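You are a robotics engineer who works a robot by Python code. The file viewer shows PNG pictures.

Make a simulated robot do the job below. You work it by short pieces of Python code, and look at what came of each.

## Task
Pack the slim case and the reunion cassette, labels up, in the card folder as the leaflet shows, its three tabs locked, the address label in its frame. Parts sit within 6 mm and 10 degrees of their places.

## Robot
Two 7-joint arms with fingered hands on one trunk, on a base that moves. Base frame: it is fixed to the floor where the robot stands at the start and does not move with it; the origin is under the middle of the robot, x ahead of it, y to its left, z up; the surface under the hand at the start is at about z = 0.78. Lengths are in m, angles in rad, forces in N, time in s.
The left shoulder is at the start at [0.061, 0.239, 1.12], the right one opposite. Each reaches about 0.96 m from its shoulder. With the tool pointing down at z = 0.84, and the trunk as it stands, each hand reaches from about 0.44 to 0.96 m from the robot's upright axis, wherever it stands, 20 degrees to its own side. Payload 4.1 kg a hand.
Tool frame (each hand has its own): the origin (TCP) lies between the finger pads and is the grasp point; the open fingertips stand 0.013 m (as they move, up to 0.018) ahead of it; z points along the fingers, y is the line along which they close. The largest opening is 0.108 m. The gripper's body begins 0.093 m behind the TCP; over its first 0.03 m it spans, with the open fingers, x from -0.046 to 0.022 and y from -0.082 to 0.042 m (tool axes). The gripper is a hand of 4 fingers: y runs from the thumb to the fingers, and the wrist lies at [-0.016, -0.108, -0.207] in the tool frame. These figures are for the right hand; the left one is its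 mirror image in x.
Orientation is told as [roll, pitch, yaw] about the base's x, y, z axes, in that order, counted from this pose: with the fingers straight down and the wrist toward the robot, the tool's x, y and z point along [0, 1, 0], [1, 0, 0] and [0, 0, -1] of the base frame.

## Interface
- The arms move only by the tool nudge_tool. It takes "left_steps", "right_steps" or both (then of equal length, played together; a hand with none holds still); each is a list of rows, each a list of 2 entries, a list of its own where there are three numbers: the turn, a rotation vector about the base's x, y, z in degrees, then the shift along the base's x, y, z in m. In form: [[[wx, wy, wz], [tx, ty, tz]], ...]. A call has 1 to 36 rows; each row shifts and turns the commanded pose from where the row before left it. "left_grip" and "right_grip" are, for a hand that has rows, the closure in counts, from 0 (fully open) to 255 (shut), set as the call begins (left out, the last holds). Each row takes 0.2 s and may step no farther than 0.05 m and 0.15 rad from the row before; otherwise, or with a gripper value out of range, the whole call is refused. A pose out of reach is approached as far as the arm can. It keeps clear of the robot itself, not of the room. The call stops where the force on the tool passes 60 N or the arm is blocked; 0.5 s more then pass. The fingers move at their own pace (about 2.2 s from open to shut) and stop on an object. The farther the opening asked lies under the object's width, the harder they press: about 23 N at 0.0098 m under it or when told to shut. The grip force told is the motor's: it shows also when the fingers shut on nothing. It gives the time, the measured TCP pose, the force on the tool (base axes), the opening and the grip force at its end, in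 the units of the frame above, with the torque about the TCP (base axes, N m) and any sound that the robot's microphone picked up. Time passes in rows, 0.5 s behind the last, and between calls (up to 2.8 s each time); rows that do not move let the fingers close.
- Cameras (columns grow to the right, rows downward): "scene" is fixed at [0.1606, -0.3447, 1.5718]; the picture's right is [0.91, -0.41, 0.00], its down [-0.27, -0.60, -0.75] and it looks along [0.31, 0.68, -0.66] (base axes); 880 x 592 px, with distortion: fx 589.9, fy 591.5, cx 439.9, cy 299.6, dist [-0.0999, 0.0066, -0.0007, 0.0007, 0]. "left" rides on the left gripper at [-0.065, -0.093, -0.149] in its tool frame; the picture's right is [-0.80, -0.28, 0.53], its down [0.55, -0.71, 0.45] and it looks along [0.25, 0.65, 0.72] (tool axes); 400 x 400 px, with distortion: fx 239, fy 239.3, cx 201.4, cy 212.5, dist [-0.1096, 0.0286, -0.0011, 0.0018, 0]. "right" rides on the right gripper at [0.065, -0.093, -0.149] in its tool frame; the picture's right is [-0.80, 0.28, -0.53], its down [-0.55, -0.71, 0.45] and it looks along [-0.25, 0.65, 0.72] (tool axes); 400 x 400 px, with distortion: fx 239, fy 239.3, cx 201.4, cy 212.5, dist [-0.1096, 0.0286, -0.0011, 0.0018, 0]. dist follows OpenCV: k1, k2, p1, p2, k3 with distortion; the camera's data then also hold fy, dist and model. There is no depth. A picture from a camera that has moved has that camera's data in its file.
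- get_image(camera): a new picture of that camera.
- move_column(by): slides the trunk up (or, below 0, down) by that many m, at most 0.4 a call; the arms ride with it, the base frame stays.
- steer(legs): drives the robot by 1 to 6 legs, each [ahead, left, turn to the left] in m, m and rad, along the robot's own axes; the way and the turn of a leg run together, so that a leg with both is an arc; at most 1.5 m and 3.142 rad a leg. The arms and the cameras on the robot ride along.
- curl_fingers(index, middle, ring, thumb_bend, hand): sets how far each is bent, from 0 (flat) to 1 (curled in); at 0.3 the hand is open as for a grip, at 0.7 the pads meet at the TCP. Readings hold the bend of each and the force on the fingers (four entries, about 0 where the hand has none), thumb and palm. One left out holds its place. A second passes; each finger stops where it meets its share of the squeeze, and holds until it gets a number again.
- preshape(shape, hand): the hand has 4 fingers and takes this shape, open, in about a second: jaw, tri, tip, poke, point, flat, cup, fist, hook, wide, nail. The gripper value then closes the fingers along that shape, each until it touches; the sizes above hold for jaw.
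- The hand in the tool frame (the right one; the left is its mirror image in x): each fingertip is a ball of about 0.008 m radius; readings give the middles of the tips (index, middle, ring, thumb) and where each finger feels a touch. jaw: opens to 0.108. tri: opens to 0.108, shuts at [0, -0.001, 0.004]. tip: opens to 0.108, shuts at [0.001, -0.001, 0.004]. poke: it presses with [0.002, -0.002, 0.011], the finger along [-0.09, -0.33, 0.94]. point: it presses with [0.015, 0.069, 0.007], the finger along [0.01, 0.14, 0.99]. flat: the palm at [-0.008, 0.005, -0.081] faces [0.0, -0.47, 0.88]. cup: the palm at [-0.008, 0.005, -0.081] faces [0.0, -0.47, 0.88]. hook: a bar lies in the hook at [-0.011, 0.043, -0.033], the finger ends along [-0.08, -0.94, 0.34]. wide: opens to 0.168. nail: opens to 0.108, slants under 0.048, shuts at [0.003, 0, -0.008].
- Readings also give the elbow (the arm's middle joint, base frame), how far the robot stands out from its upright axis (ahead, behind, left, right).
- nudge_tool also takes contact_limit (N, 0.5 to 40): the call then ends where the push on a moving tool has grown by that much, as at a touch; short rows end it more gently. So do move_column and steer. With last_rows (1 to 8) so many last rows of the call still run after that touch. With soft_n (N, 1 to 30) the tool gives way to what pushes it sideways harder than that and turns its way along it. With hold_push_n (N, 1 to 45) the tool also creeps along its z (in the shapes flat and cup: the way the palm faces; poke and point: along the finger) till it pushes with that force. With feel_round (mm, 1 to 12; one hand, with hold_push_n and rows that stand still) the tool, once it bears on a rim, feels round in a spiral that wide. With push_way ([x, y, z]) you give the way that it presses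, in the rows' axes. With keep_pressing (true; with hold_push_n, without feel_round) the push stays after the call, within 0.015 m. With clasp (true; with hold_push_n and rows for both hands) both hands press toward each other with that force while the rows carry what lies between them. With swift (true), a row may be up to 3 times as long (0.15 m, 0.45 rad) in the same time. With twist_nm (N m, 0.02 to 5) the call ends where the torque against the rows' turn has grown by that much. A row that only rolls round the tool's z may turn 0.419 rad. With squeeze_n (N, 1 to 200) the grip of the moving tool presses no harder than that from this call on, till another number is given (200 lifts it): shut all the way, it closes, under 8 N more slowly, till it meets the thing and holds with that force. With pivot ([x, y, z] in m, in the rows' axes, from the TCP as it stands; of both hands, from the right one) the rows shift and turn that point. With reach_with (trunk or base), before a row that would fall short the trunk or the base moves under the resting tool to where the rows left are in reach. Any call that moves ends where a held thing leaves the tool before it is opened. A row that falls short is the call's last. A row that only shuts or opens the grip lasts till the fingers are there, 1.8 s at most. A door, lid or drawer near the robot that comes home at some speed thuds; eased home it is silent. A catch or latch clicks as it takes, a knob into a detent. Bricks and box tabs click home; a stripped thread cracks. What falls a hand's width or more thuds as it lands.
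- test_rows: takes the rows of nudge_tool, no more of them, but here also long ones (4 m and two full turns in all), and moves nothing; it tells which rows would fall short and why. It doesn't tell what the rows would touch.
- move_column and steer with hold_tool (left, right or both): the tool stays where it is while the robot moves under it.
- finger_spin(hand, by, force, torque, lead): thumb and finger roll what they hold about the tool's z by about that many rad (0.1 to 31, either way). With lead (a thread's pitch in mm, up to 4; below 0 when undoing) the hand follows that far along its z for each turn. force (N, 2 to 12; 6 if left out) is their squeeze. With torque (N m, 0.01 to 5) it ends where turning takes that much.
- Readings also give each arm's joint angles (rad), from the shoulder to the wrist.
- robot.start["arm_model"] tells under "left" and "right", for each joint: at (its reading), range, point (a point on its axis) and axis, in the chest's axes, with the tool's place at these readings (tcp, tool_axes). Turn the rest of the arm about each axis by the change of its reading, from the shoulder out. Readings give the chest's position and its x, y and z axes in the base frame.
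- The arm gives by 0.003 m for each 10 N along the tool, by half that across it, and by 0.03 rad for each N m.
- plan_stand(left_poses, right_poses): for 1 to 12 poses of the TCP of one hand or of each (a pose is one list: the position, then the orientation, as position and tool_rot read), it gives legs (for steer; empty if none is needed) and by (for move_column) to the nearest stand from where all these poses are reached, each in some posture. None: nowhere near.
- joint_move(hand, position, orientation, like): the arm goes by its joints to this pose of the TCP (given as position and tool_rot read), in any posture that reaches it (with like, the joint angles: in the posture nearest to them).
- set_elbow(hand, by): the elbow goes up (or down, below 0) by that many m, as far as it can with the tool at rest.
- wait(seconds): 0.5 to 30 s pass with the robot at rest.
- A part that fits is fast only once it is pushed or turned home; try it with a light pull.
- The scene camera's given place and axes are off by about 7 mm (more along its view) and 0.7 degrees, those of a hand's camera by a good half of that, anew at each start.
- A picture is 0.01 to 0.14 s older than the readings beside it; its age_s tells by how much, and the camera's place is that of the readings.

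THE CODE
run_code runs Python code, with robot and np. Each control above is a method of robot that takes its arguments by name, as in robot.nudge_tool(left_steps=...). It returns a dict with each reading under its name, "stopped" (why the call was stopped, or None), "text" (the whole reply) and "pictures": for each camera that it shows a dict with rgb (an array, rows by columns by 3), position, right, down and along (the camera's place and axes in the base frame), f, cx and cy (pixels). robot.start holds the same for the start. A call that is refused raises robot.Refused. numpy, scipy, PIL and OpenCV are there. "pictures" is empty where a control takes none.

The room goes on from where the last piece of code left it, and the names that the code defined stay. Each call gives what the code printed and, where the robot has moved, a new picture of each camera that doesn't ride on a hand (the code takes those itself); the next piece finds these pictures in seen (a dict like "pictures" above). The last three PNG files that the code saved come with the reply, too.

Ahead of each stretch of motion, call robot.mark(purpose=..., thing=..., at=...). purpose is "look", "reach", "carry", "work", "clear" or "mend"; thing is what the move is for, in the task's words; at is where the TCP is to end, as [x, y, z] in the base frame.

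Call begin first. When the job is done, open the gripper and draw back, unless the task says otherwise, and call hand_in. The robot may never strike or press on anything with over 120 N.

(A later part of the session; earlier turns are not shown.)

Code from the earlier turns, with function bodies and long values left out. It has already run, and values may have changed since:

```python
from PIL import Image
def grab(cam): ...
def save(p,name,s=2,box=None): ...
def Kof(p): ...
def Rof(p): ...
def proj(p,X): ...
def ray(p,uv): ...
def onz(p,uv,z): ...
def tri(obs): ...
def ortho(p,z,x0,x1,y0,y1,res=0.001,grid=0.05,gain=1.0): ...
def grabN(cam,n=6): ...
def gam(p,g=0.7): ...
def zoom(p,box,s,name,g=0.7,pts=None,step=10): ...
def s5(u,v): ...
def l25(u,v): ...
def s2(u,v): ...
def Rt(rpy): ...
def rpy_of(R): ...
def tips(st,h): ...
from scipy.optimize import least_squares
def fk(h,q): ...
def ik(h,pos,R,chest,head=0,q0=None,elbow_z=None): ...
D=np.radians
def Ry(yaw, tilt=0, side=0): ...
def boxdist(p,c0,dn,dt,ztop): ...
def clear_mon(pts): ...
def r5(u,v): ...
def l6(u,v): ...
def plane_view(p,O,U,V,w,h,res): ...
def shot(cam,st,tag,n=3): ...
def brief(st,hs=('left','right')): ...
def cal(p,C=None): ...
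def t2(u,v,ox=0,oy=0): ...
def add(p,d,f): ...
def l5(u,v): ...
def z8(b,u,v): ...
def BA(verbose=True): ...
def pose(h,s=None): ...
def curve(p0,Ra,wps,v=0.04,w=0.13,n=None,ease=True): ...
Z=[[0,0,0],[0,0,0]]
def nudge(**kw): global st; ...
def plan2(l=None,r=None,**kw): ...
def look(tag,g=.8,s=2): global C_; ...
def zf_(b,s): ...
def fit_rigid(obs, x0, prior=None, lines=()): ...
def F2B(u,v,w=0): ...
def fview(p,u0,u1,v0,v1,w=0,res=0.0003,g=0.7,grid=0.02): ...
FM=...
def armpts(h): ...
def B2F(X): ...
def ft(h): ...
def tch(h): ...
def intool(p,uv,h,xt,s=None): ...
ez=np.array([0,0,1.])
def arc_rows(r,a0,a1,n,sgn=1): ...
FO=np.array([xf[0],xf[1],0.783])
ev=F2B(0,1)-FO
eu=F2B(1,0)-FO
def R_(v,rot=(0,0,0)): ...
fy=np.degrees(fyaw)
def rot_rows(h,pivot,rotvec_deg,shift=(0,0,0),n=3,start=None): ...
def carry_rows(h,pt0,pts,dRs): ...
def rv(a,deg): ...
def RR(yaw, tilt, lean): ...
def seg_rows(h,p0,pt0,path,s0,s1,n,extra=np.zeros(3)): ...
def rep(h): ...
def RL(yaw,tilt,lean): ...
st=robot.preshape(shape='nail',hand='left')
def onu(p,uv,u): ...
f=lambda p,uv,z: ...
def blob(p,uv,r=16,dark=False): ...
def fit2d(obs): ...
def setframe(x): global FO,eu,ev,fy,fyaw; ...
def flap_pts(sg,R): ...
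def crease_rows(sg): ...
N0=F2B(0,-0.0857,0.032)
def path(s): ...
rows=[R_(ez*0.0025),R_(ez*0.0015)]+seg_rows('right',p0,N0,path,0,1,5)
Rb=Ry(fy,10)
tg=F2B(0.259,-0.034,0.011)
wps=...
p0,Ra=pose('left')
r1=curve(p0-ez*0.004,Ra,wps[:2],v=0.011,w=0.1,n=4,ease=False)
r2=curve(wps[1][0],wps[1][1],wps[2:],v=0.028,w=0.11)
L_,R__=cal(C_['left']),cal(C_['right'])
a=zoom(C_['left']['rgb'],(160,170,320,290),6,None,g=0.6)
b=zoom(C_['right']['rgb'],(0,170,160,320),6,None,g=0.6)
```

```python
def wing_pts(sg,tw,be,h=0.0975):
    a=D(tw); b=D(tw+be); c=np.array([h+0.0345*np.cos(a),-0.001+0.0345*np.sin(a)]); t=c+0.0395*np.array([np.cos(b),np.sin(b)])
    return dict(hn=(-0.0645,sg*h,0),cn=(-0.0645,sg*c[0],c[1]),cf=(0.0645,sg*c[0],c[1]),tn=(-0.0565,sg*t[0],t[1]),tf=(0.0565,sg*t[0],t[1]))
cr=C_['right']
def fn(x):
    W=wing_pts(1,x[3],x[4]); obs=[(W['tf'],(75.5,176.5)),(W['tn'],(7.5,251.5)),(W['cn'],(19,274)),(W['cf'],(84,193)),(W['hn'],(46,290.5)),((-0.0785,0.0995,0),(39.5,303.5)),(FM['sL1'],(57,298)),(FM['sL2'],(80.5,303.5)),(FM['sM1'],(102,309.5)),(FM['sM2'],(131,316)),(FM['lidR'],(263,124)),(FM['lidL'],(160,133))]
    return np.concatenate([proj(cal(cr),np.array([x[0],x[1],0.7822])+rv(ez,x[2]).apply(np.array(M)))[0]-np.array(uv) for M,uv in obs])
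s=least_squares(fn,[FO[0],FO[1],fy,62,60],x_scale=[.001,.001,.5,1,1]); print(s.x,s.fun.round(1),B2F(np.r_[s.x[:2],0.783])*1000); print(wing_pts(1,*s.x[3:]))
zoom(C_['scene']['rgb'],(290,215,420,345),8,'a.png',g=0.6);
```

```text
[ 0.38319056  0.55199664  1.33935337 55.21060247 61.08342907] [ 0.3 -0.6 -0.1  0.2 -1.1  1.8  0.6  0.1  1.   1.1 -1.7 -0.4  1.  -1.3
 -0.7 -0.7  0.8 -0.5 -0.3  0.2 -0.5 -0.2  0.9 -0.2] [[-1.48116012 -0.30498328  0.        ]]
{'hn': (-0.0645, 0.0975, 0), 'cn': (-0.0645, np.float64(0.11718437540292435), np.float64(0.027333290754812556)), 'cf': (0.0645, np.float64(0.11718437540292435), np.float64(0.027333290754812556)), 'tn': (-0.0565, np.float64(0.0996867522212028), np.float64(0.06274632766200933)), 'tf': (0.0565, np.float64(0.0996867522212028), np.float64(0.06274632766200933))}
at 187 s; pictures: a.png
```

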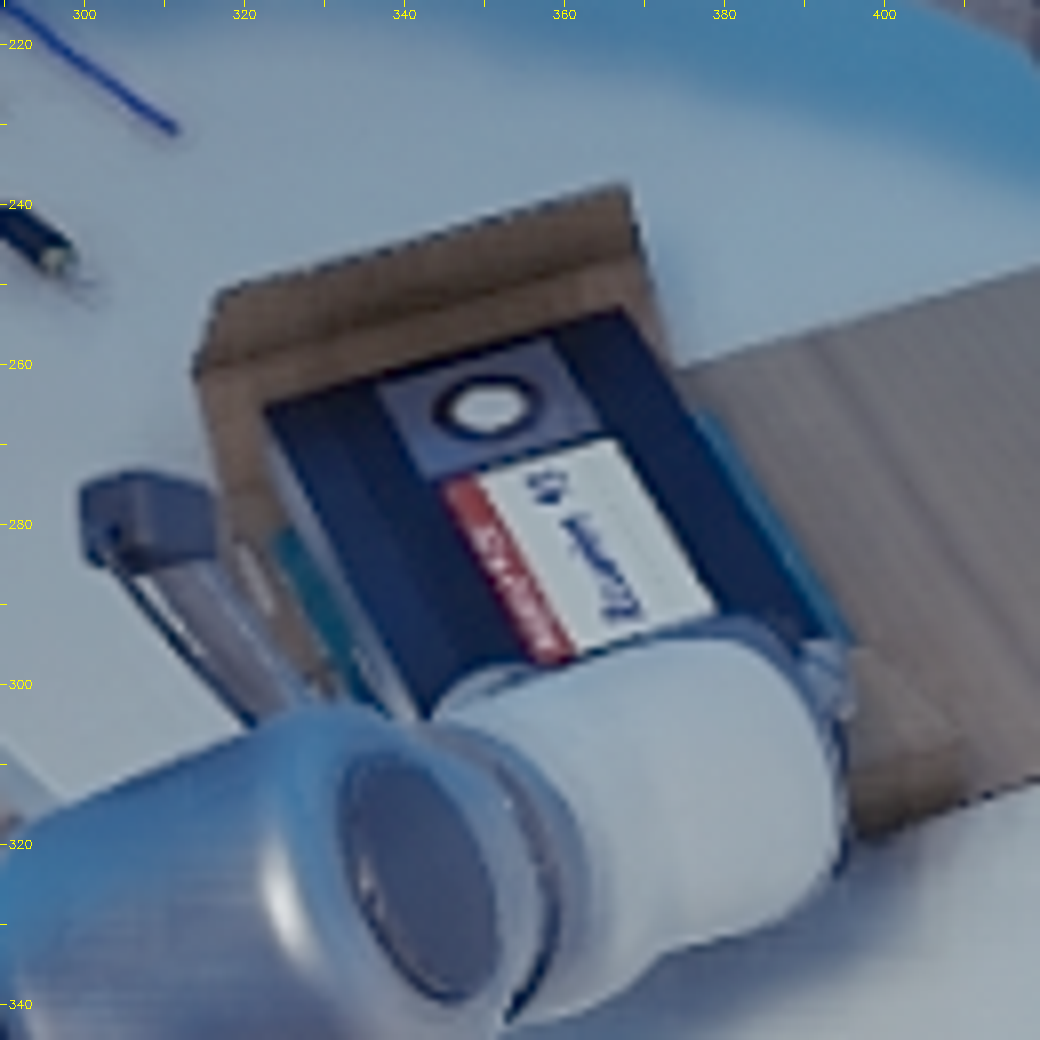

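```python
robot.mark(purpose='work',thing='lid of the card folder',at=F2B(0.252,-0.034,0.0015).tolist())
rows=[R_(-ez*0.003),R_(-ez*0.002),R_(-ez*0.0008),R_(-eu*0.002),R_(-eu*0.003),R_(-eu*0.002),R_(-eu*0.0015)]+[Z]*2
nudge(left_steps=rows,hold_push_n=2,push_way=[0,0,-1]); F=rep('left'); print(B2F(pose('left')[0]),st['left_touch'],st['left_fingertips'],st['right_contact_force'])
look('c26')
```

```text
189.0 None [ 0.1 10.   1.5] F [ 2.12 -1.2   2.84] ff [5.1, 0.0, 0.1, 0.0, 0.0, 0.1] 
   tips [276.3, -35.6, 5.1] [230.5, -35.7, 15.0] touch [[272.2, -35.3, -1.0], None, None, None]
[[ 0.25160071 -0.03500105  0.0028    ]] [[-0.0004, 0.0209, 0.0002], None, None, None] [[-0.0007, 0.0239, -0.0065], [0.0091, -0.0039, -0.0501], [0.0271, -0.0078, -0.0596], [-0.0006, -0.0229, -0.0084]] [1.3, 0.2, 22.1]
at 189 s; pictures: scene, hands.png
```

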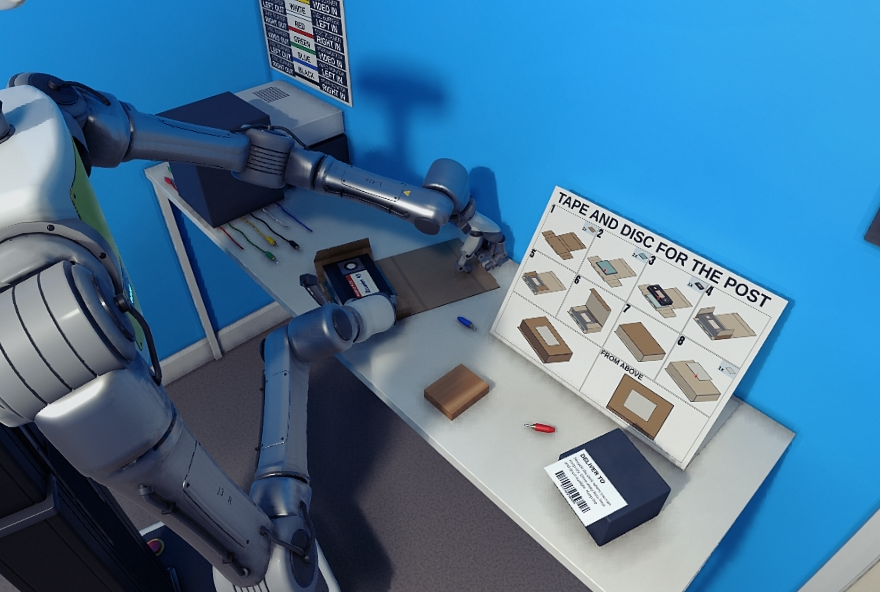

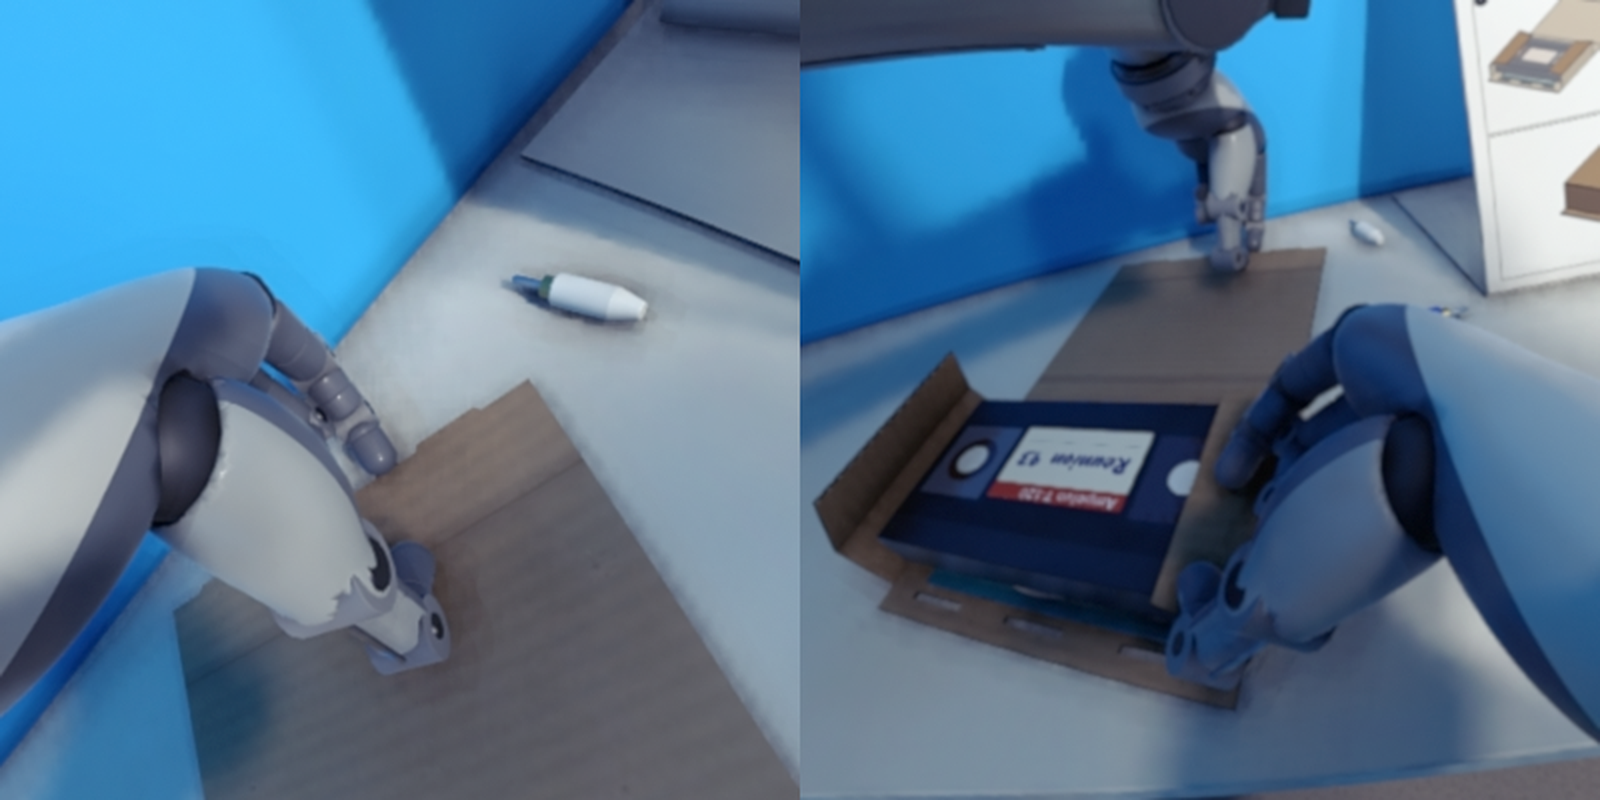

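```python
nudge(left_steps=[R_(-eu*0.0015),R_(-eu*0.0015)]+[Z]*2); F=rep('left'); print(B2F(pose('left')[0]),st['left_touch'],st['left_fingertips'],st['right_contact_force'],st['left_moment'])
```

```text
190.3 None [0.1 9.8 1.5] F [6.6  0.09 2.57] ff [8.7, 0.0, 0.0, 0.1, 0.1, 0.1] 
   tips [277.7, -35.5, 5.7] [230.1, -35.2, 15.2] touch [[274.3, -32.7, -0.9], None, None, None]
[[ 0.25121225 -0.03449203  0.003     ]] [[0.0017, 0.0234, -0.0001], None, None, None] [[-0.0011, 0.0256, -0.0072], [0.0091, -0.0039, -0.0501], [0.0271, -0.0078, -0.0596], [-0.0006, -0.0229, -0.0084]] [0.1, -0.8, 22.0] [-0.02, -0.08, 0.01]
at 190 s; pictures: scene
```

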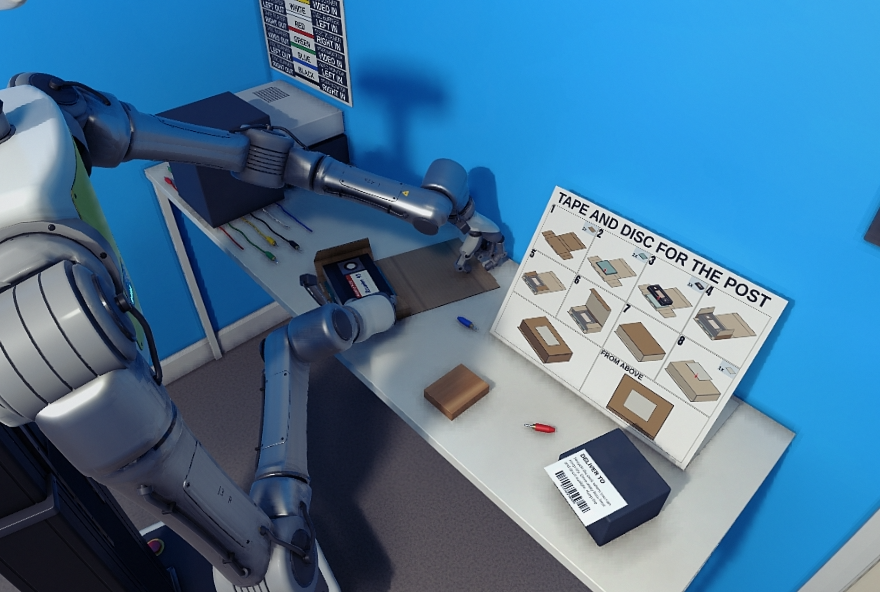

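```python
HB=np.array([0.0665,-0.002])
def lid_edge(a,b,c):
    a,b,c=D(a),D(a+b),D(a+b+c)
    return HB+0.0365*np.array([np.cos(a),np.sin(a)])+0.1335*np.array([np.cos(b),np.sin(b)])+0.036*np.array([np.cos(c),np.sin(c)])
def uw(x): return eu*x[0]+ez*x[1]
def rep_lid():
    F=np.array(st['left_mean force']); t=tch('left'); t=t[0] if t else None
    if t is None: print('no touch',F,ft('left')[0]); return None
    d=np.array([t[0],t[2]])/1000-HB; th=np.arctan2(d[1],d[0]); Fr=F@uw([np.cos(th),np.sin(th)]); Ft=F@uw([np.sin(th),-np.cos(th)])
    print(st['t'],'chord %.1f r %.1f Fr %.2f Ft %.2f Fv %.2f'%(np.degrees(th),np.linalg.norm(d)*1000,Fr,Ft,F@ev),t,ft('left')[0],st['left_finger forces'],st['right_contact_force'])
    return th,Fr,Ft
E=[lid_edge(a,0.8*a,0.15*a) for a in np.linspace(0,8,7)]
rows=[R_(ez*0.0015)]+[R_(uw(E[i+1]-E[i])) for i in range(6)]+[Z]*2
robot.mark(purpose='work',thing='back wall and lid of the card folder',at=F2B(0.245,-0.034,0.052).tolist())
nudge(left_steps=rows); r=rep_lid(); look('c27')
```

```text
192.3 chord 14.3 r 203.4 Fr 9.85 Ft 0.06 Fv 1.19 [263.6, -27.8, 48.4] [268.6, -32.5, 55.5] [10.6, 0.1, 0.0, 0.0, 0.0, 0.1] [-1.4, -0.8, 23.3]
at 192 s; pictures: scene, hands.png
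```

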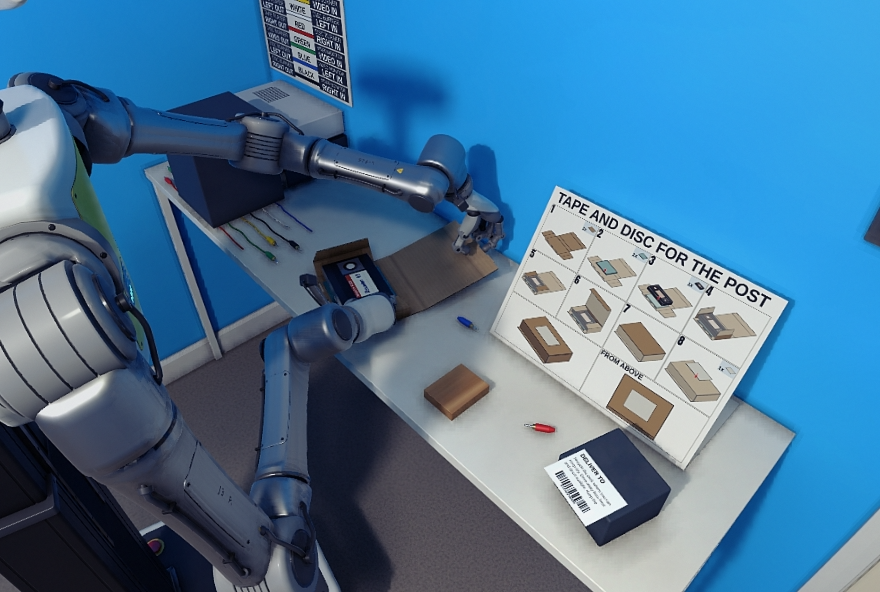

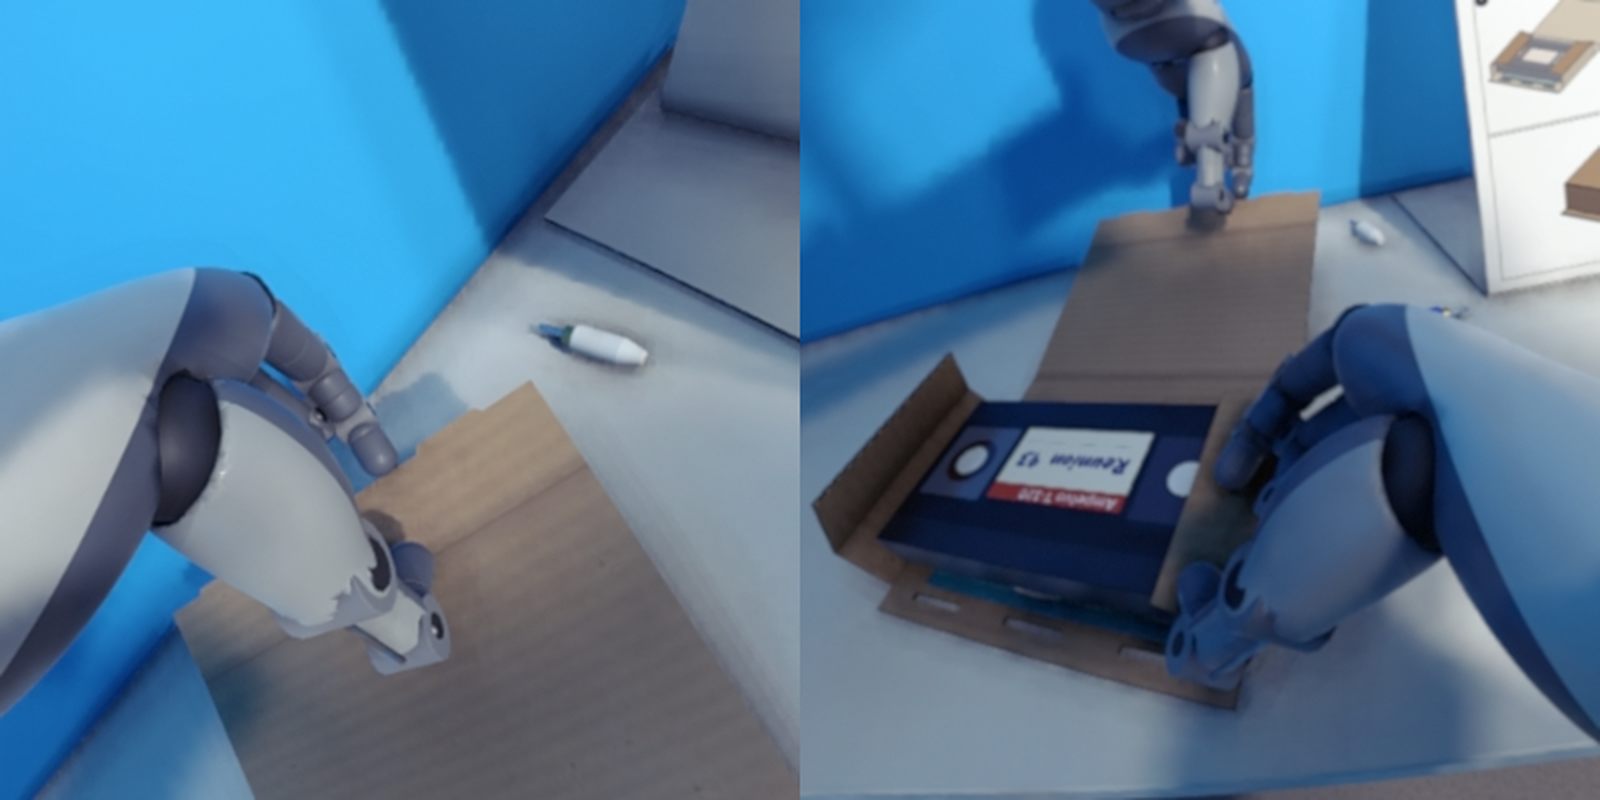

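```python
def onv(p,uv,v):
    d=ray(p,uv); t=((F2B(0,v,0)-p['position'])@ev)/(d@ev); return (B2F(p['position']+d*t[:,None])*1000).round(1)
a=zoom(C_['right']['rgb'],(100,85,280,215),6,None,g=0.6); b=zoom(C_['scene']['rgb'],(365,210,515,330),7.2,None,g=0.6)
Image.fromarray(np.vstack([a,b[:,:a.shape[1]]])).save('a.png')
```

```text
at 192 s; pictures: a.png
```

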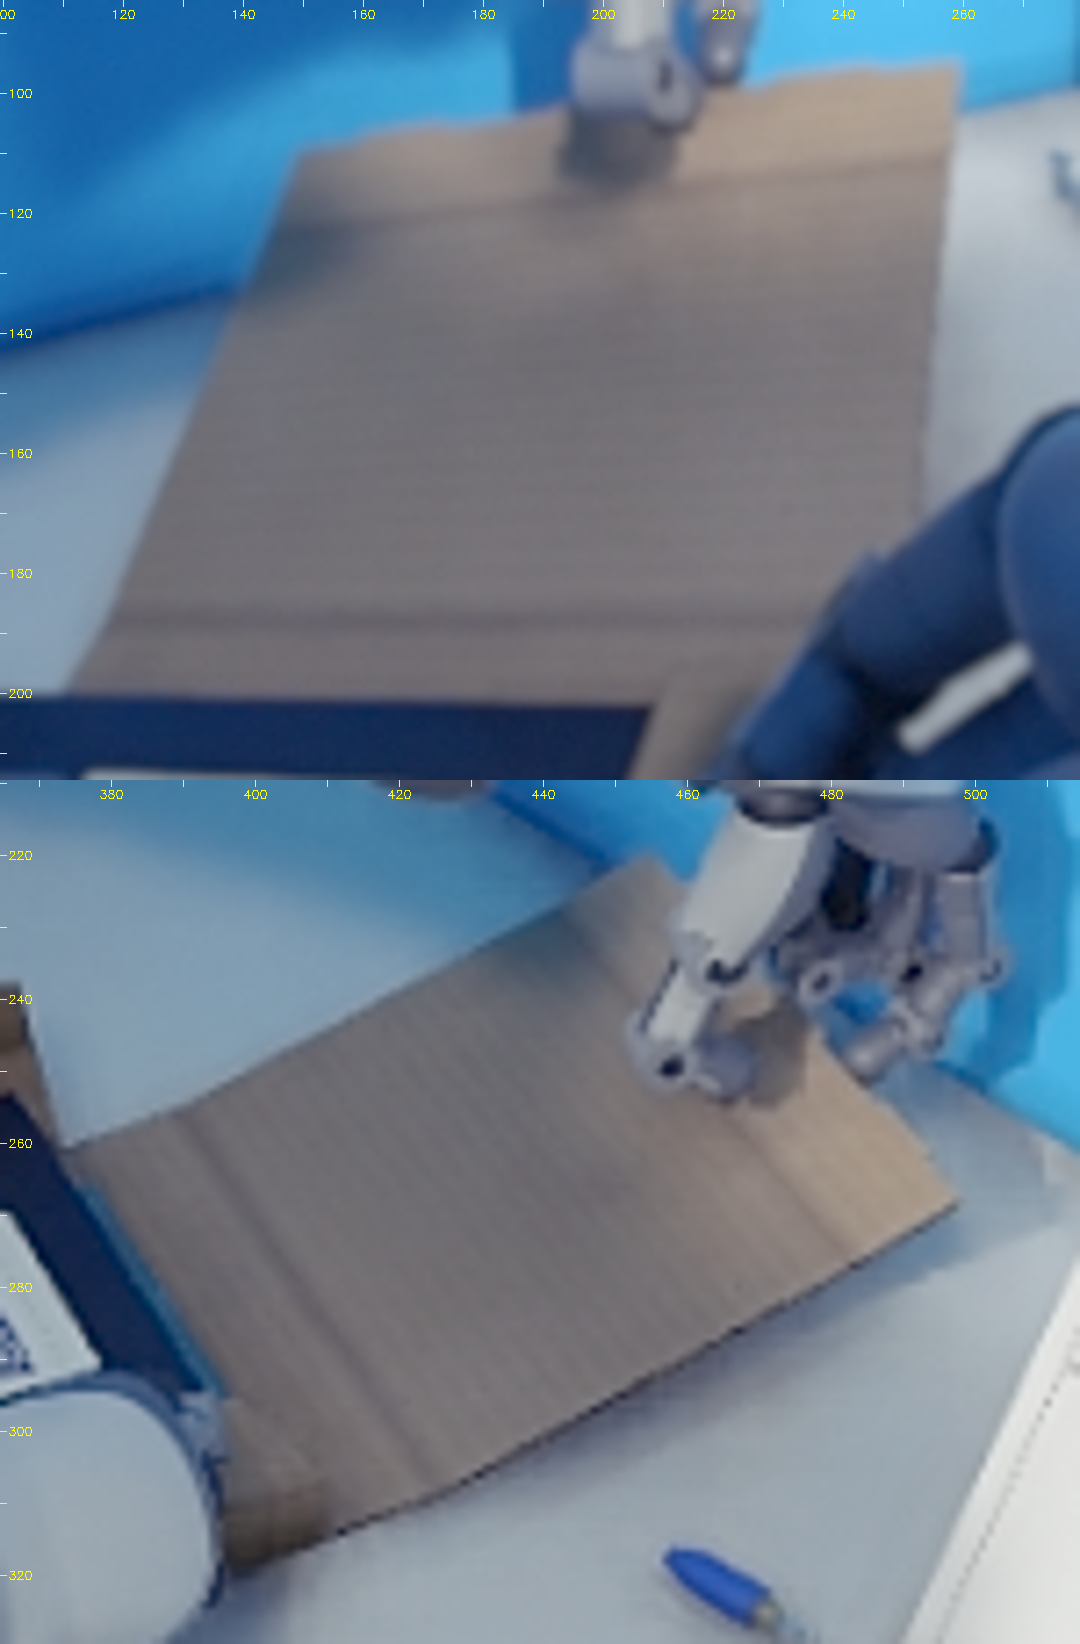

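```python
S_=cal(C_['scene']); R__=cal(C_['right'])
P=onv(S_,[(398.5,319),(425.5,309),(483.5,276.5),(497.5,268.5)],-0.0975); print(P.tolist(),np.degrees(np.arctan2(np.diff(P[:,2]),np.diff(P[:,0]))).round(1))
P=onv(S_,[(374,261),(389.5,255.5),(442.5,226.5),(455,220)],0.0975); print(P.tolist(),np.degrees(np.arctan2(np.diff(P[:,2]),np.diff(P[:,0]))).round(1))
for nm,a,b in [('farR',(259.5,95.5),(497.5,268.5)),('lipR',(258,111),(483.5,276.5)),('farL',(149,110),(455,220)),('lipL',(144,123),(442.5,226.5)),('crL',(117.5,188),(389.5,255.5))]:
    X,e=tri([(R__,np.array(a)),(S_,np.array(b))]); print(nm,(B2F(X)[0]*1000).round(1),e)
```

```text
[[42.6, -97.5, -0.7], [100.9, -97.5, 3.1], [230.0, -97.5, 41.2], [261.8, -97.5, 51.0]] [ 3.7 16.4 17.1]
[[64.5, 97.5, -0.9], [101.5, 97.5, 2.2], [231.7, 97.5, 41.3], [262.9, 97.5, 49.8]] [ 4.8 16.7 15.2]
farR [262.7 -96.2  49.4] [array([-0.1, -0.1]), array([0. , 0.1])]
lipR [231. -96.  39.] [array([-0.3, -0.4]), array([0. , 0.3])]
farL [264.3 100.8  48. ] [array([0.3, 0.2]), array([-0.1, -0.2])]
lipL [233.3 100.8  38.6] [array([-0.1, -0.1]), array([0. , 0.1])]
crL [102.   98.9   1. ] [array([-0.1, -0. ]), array([0., 0.])]
at 192 s; pictures: none, as the robot has not moved
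```

```python
def lid_arc(r0,r1,a0,a1,n):
    a=D(np.linspace(a0,a1,n+1)); r=np.linspace(r0,r1,n+1); P=np.stack([r*np.cos(a),r*np.sin(a)],1)
    return [R_(uw(P[i+1]-P[i])) for i in range(n)]
robot.mark(purpose='work',thing='back wall and lid of the card folder',at=F2B(0.22,-0.034,0.11).tolist())
rows=[R_(uw([0.0018*np.cos(D(14)),0.0018*np.sin(D(14))]))]+lid_arc(0.204,0.2035,14.3,32,9)+[Z]*2
nudge(left_steps=rows,hold_push_n=5.5,push_way=(-uw([np.cos(D(24)),np.sin(D(24))])).tolist()); r=rep_lid(); look('c28')
```

```text
no touch [-0.27  0.32  0.16] [242.7, -32.8, 112.3]
at 195 s; pictures: scene, hands.png
```

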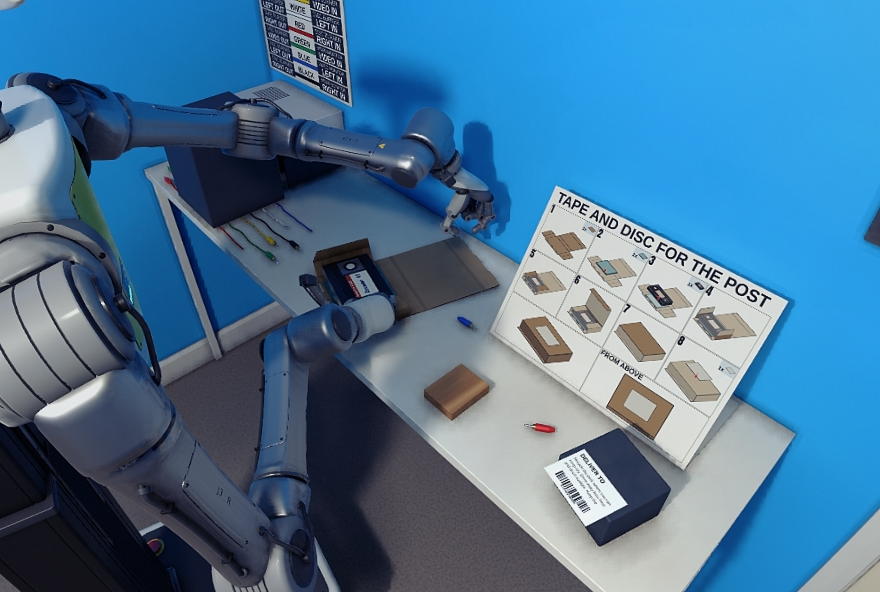

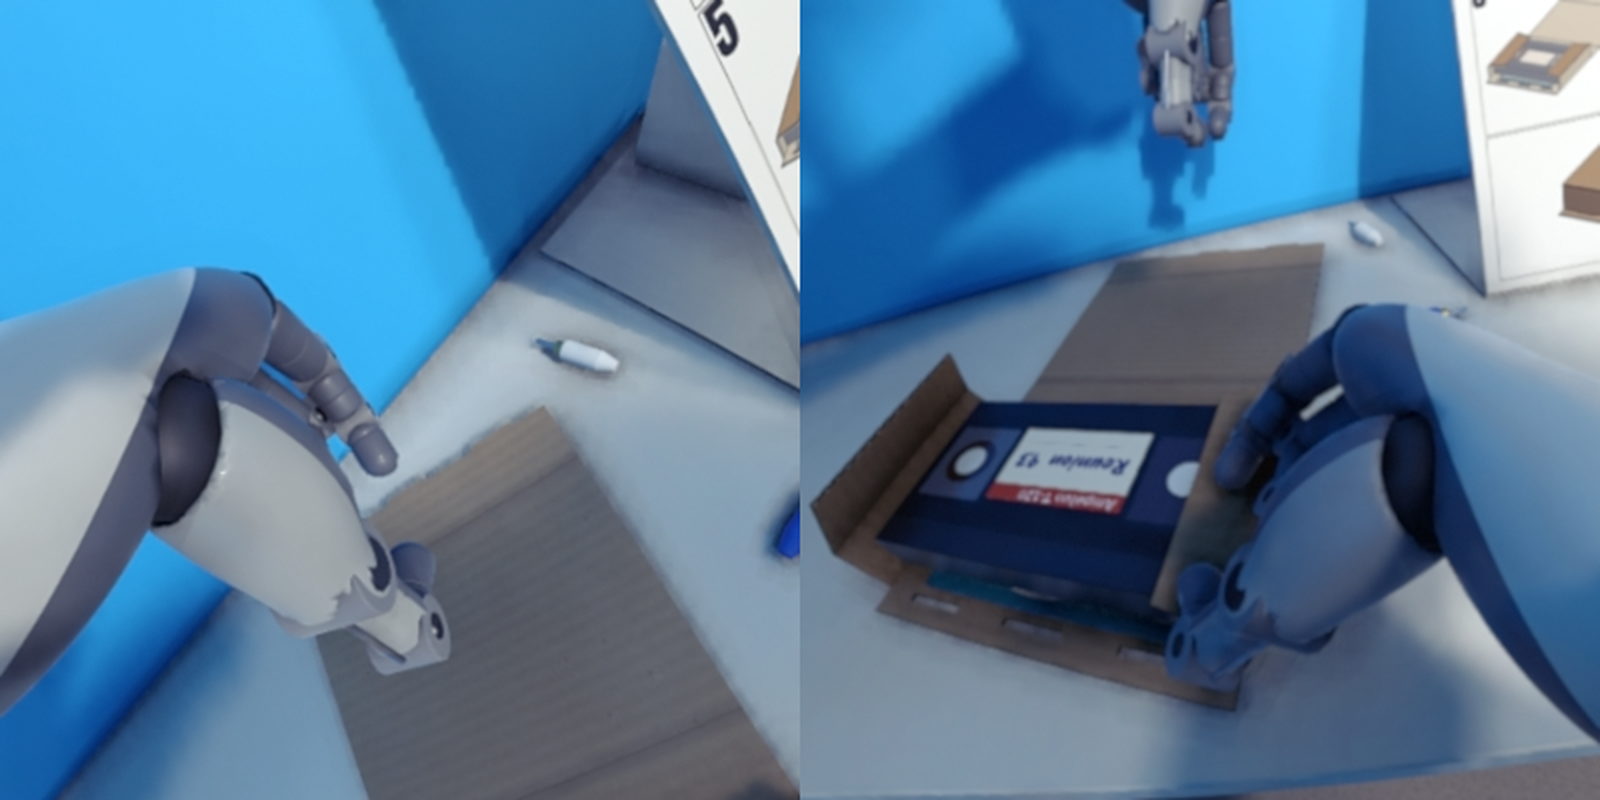

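```python
L_,R__,S_=cal(C_['left']),cal(C_['right']),cal(C_['scene'])
a=zoom(C_['right']['rgb'],(140,105,280,160),8,None,g=0.6); b=zoom(C_['scene']['rgb'],(380,225,520,325),8,None,g=0.6); c=zoom(C_['left']['rgb'],(170,190,310,265),8,None,g=0.6)
Image.fromarray(np.vstack([a,b,c])).save('a.png')
```

```text
at 195 s; pictures: a.png
```

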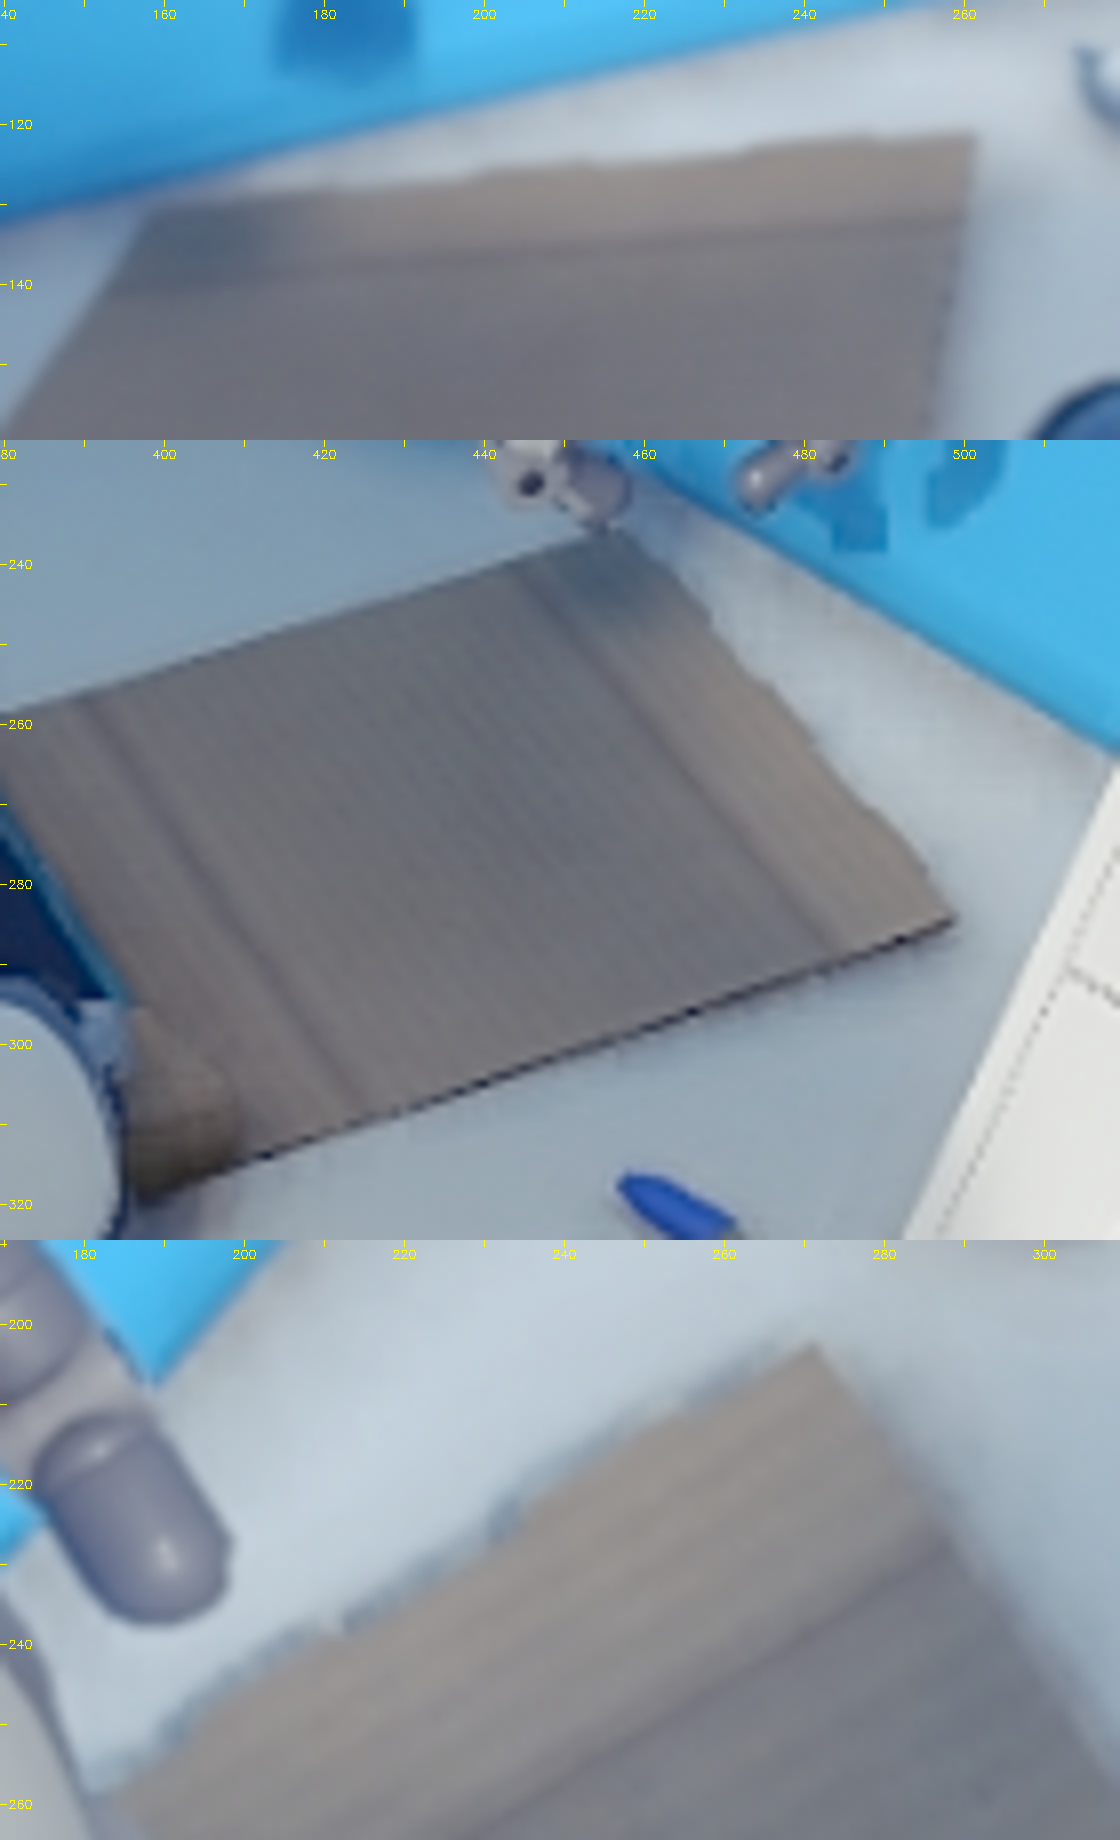

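```python
for nm,o in [('farR',[(R__,(261.5,121)),(S_,(498.5,284)),(L_,(271.5,202.5))]),('lipR',[(R__,(260,131.5)),(S_,(484,288)),(L_,(288,228))]),('farL',[(R__,(157.5,130.5)),(S_,(457,235.5))]),('crR',[(S_,(425.5,308.5)),(R__,(252,187))])]:
    X,e=tri([(p,np.array(uv)) for p,uv in o]); print(nm,(B2F(X)[0]*1000).round(1),e)
print(onv(S_,[(425.5,308.5),(484,288),(498.5,284)],-0.0965).tolist())
print('hubL',f(R__,[blob(R__,(84,231),12)],0.812).tolist(), 'frL',f(R__,[(38,304)],0.7822).tolist())
brief(st)
```

```text
farR [268.5 -97.6   6.9] [array([-0.6, -0.6]), array([0.4, 0.3]), array([0.5, 0.7])]
lipR [233.8 -97.4   7. ] [array([-1.1, -1. ]), array([0.3, 0.9]), array([0.6, 0.3])]
farL [269.2  98.6   5.5] [array([0.3, 0.2]), array([-0.1, -0.3])]
crR [  98.5 -102.2    7.7] [array([-0.1,  0.6]), array([-0.5, -0.9])]
[[101.3, -96.5, 3.4], [233.6, -96.5, 8.8], [268.1, -96.5, 7.2]]
hubL [[0.5, 64.3, 29.0]] frL [[-80.2, 97.0, -0.8]]
t 195.1 stopped None base [-0.1023, 0.3038, 0.124] chest [-0.1031, 0.3041, 1.2477]
  left [0.6037, 0.5254, 0.8918] [ 0.2 10.2  1.7] F [-0.3, 0.1, 0.0] M [-0.04, 0.0, 0.02] w 0.0315 ff [0.0, 0.0, 0.1, 0.0, 0.1, 0.0] elb [0.2508, 0.7327, 1.0985] q [0.972, 0.613, -1.012, 1.536, 0.756, -1.312, 0.946]
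  right [0.3606, 0.4698, 0.8176] [47.3  1.   0.3] F [-1.9, -0.6, 22.3] M [-0.09, -0.05, -0.09] w 0.036 ff [11.9, 0.1, 0.0, 0.0, 9.5, 0.1] elb [0.0932, 0.0186, 0.8822] q [0.18, 0.25, -1.019, 1.92, -0.211, -0.915, 1.669]
at 195 s; pictures: none, as the robot has not moved
```

```python
Rb=Ry(fy,18)
tg=F2B(0.2575,-0.0575,0.009)
kw=plan2(l=[(F2B(0.248,-0.048,0.060),Ry(fy,14)),(F2B(0.2575,-0.0575,0.026),Rb),(tg,Rb)],v=0.016,w=0.08)
robot.mark(purpose='mend',thing='front lip of the card folder',at=tg.tolist())
nudge(**kw); rep('left'); print(B2F(pose('left')[0]))
look('c29')
L_=cal(C_['left']); zoom(C_['left']['rgb'],(150,170,310,300),7,'a.png',g=0.6,pts=proj(L_,[F2B(0.2685,-0.0975,0.0069),F2B(0.271,-0.078,0.0069),F2B(0.271,-0.047,0.0069),F2B(0.2338,-0.0975,0.007)]));
```

```text
197.5 None [-0.1 17.9  1.2] F [ 0.1 -0.5 -0.1] ff [0.1, 0.0, 0.0, 0.0, 0.0, 0.0] 
   tips [281.7, -59.6, 10.3] [237.9, -59.1, 25.0] touch []
[[ 0.25716373 -0.05853449  0.01      ]]
at 197 s; pictures: scene, hands.png, a.png
```

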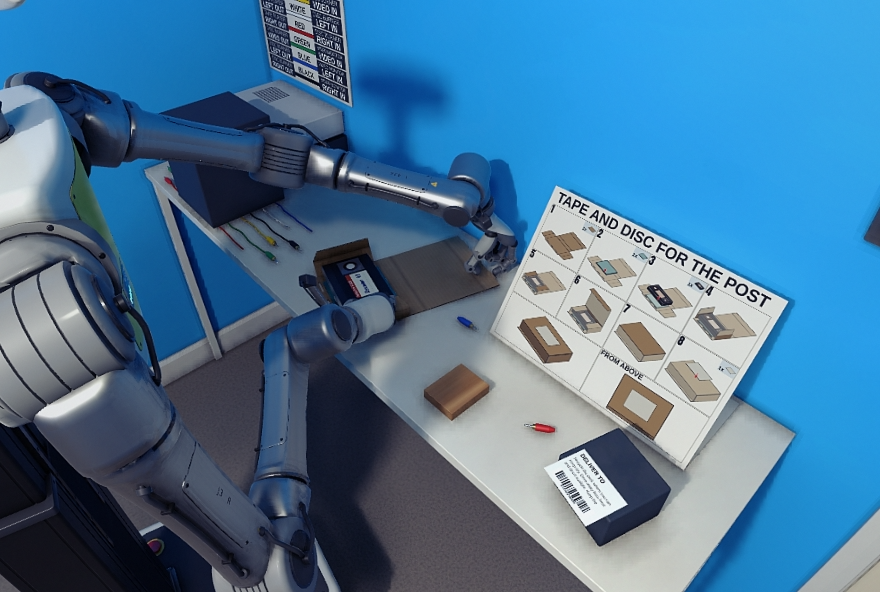

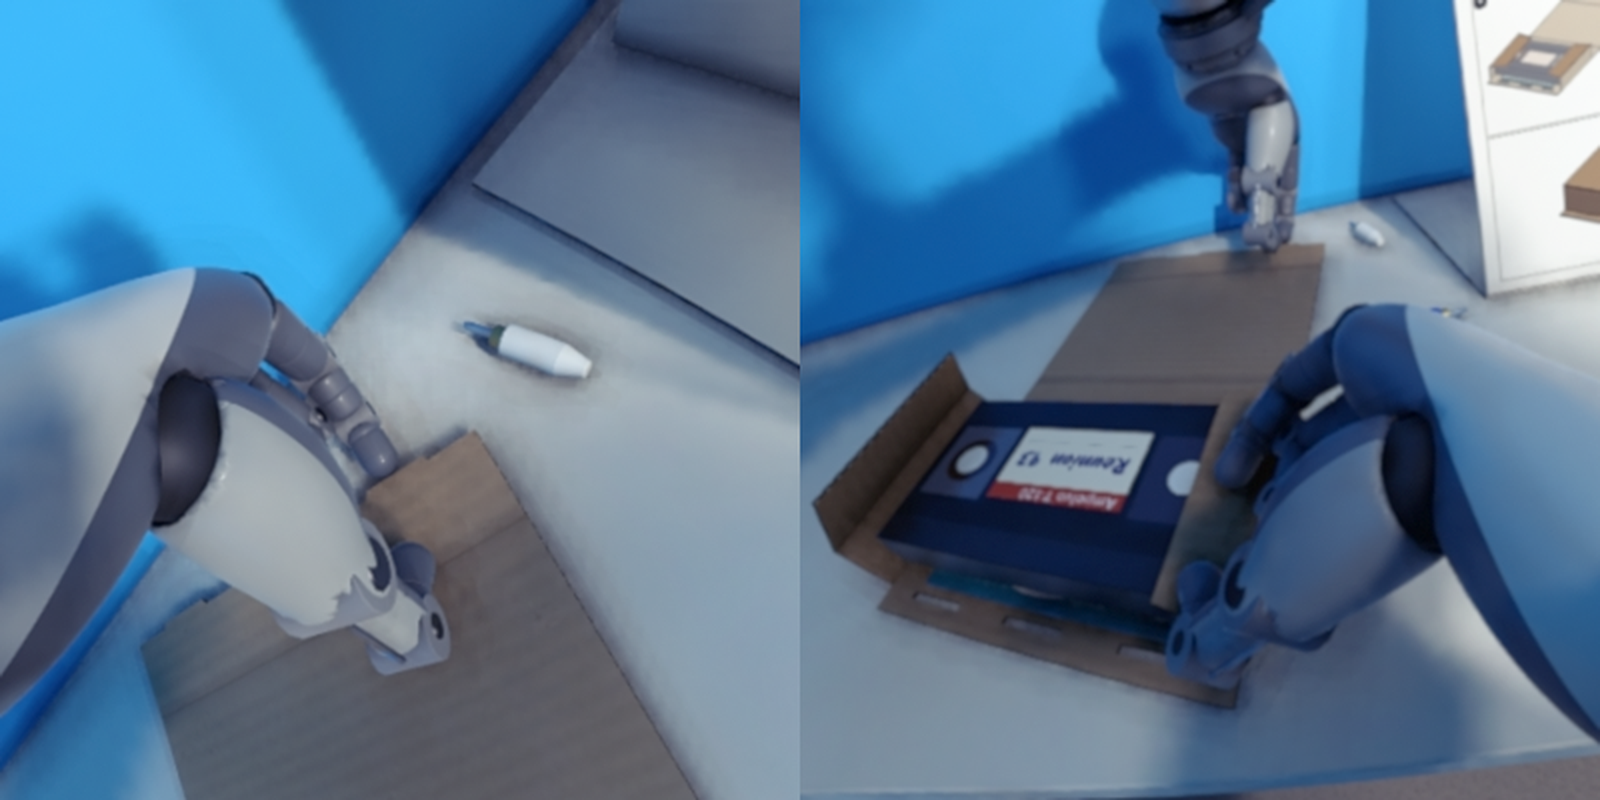

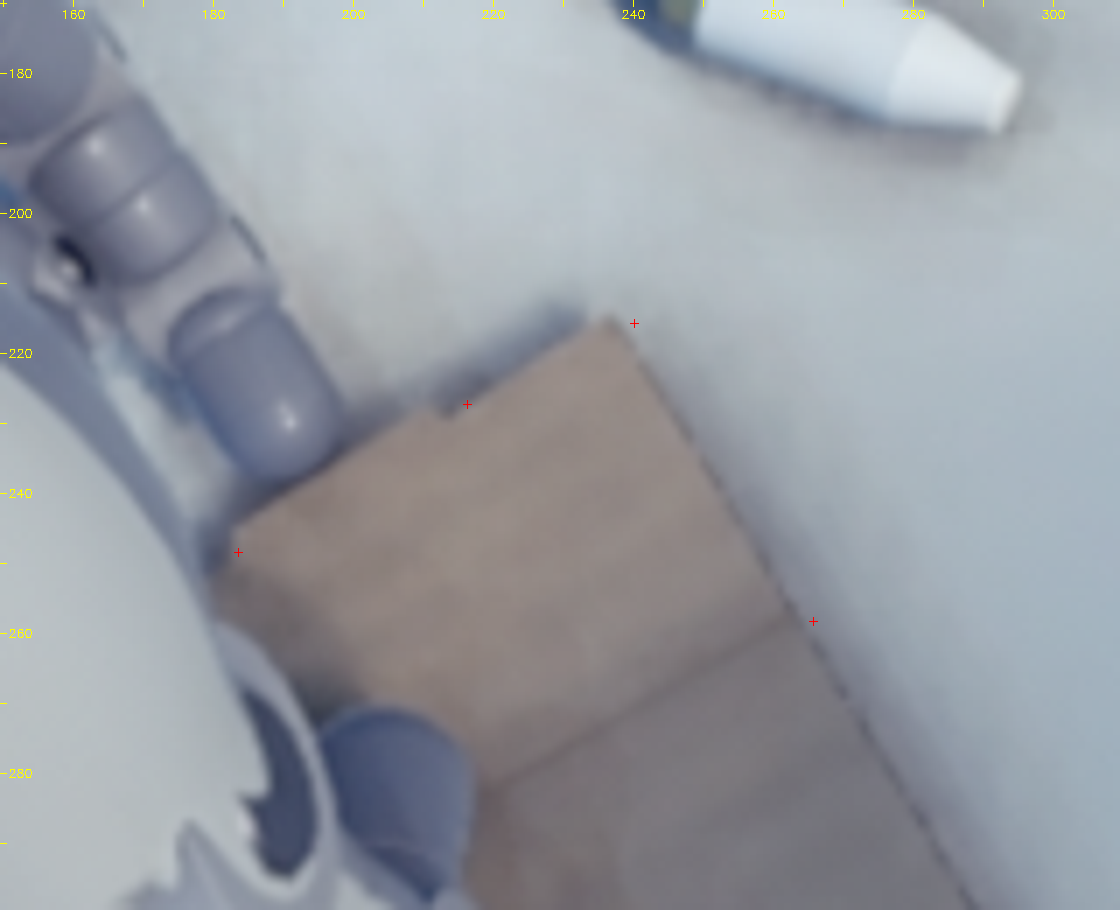

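```python
robot.mark(purpose='work',thing='front lip of the card folder',at=F2B(0.251,-0.058,0.005).tolist())
rows=[R_(-ez*0.0025),R_(-ez*0.002),R_(-ez*0.0005),R_(-eu*0.002),R_(-eu*0.0025),R_(-eu*0.002)]+[Z]*2
nudge(left_steps=rows); F=rep('left'); print(B2F(pose('left')[0]),st['left_touch'],st['left_fingertips'],st['right_contact_force'])
look('c30')
```

```text
199.6 None [-0.3 17.7  1.1] F [ 5.46 -0.47  2.54] ff [8.9, 0.0, 0.0, 0.0, 0.0, 0.0] 
   tips [279.1, -60.2, 4.9] [233.9, -59.9, 20.9] touch [[274.0, -61.4, 2.5], None, None, None]
[[ 0.2531419  -0.05944271  0.0059    ]] [[-0.0019, 0.0209, -0.0031], None, None, None] [[-0.0007, 0.025, -0.0069], [0.0091, -0.0039, -0.0501], [0.0271, -0.0078, -0.0596], [-0.0006, -0.0229, -0.0084]] [-3.0, 0.0, 21.3]
at 200 s; pictures: scene, hands.png
```

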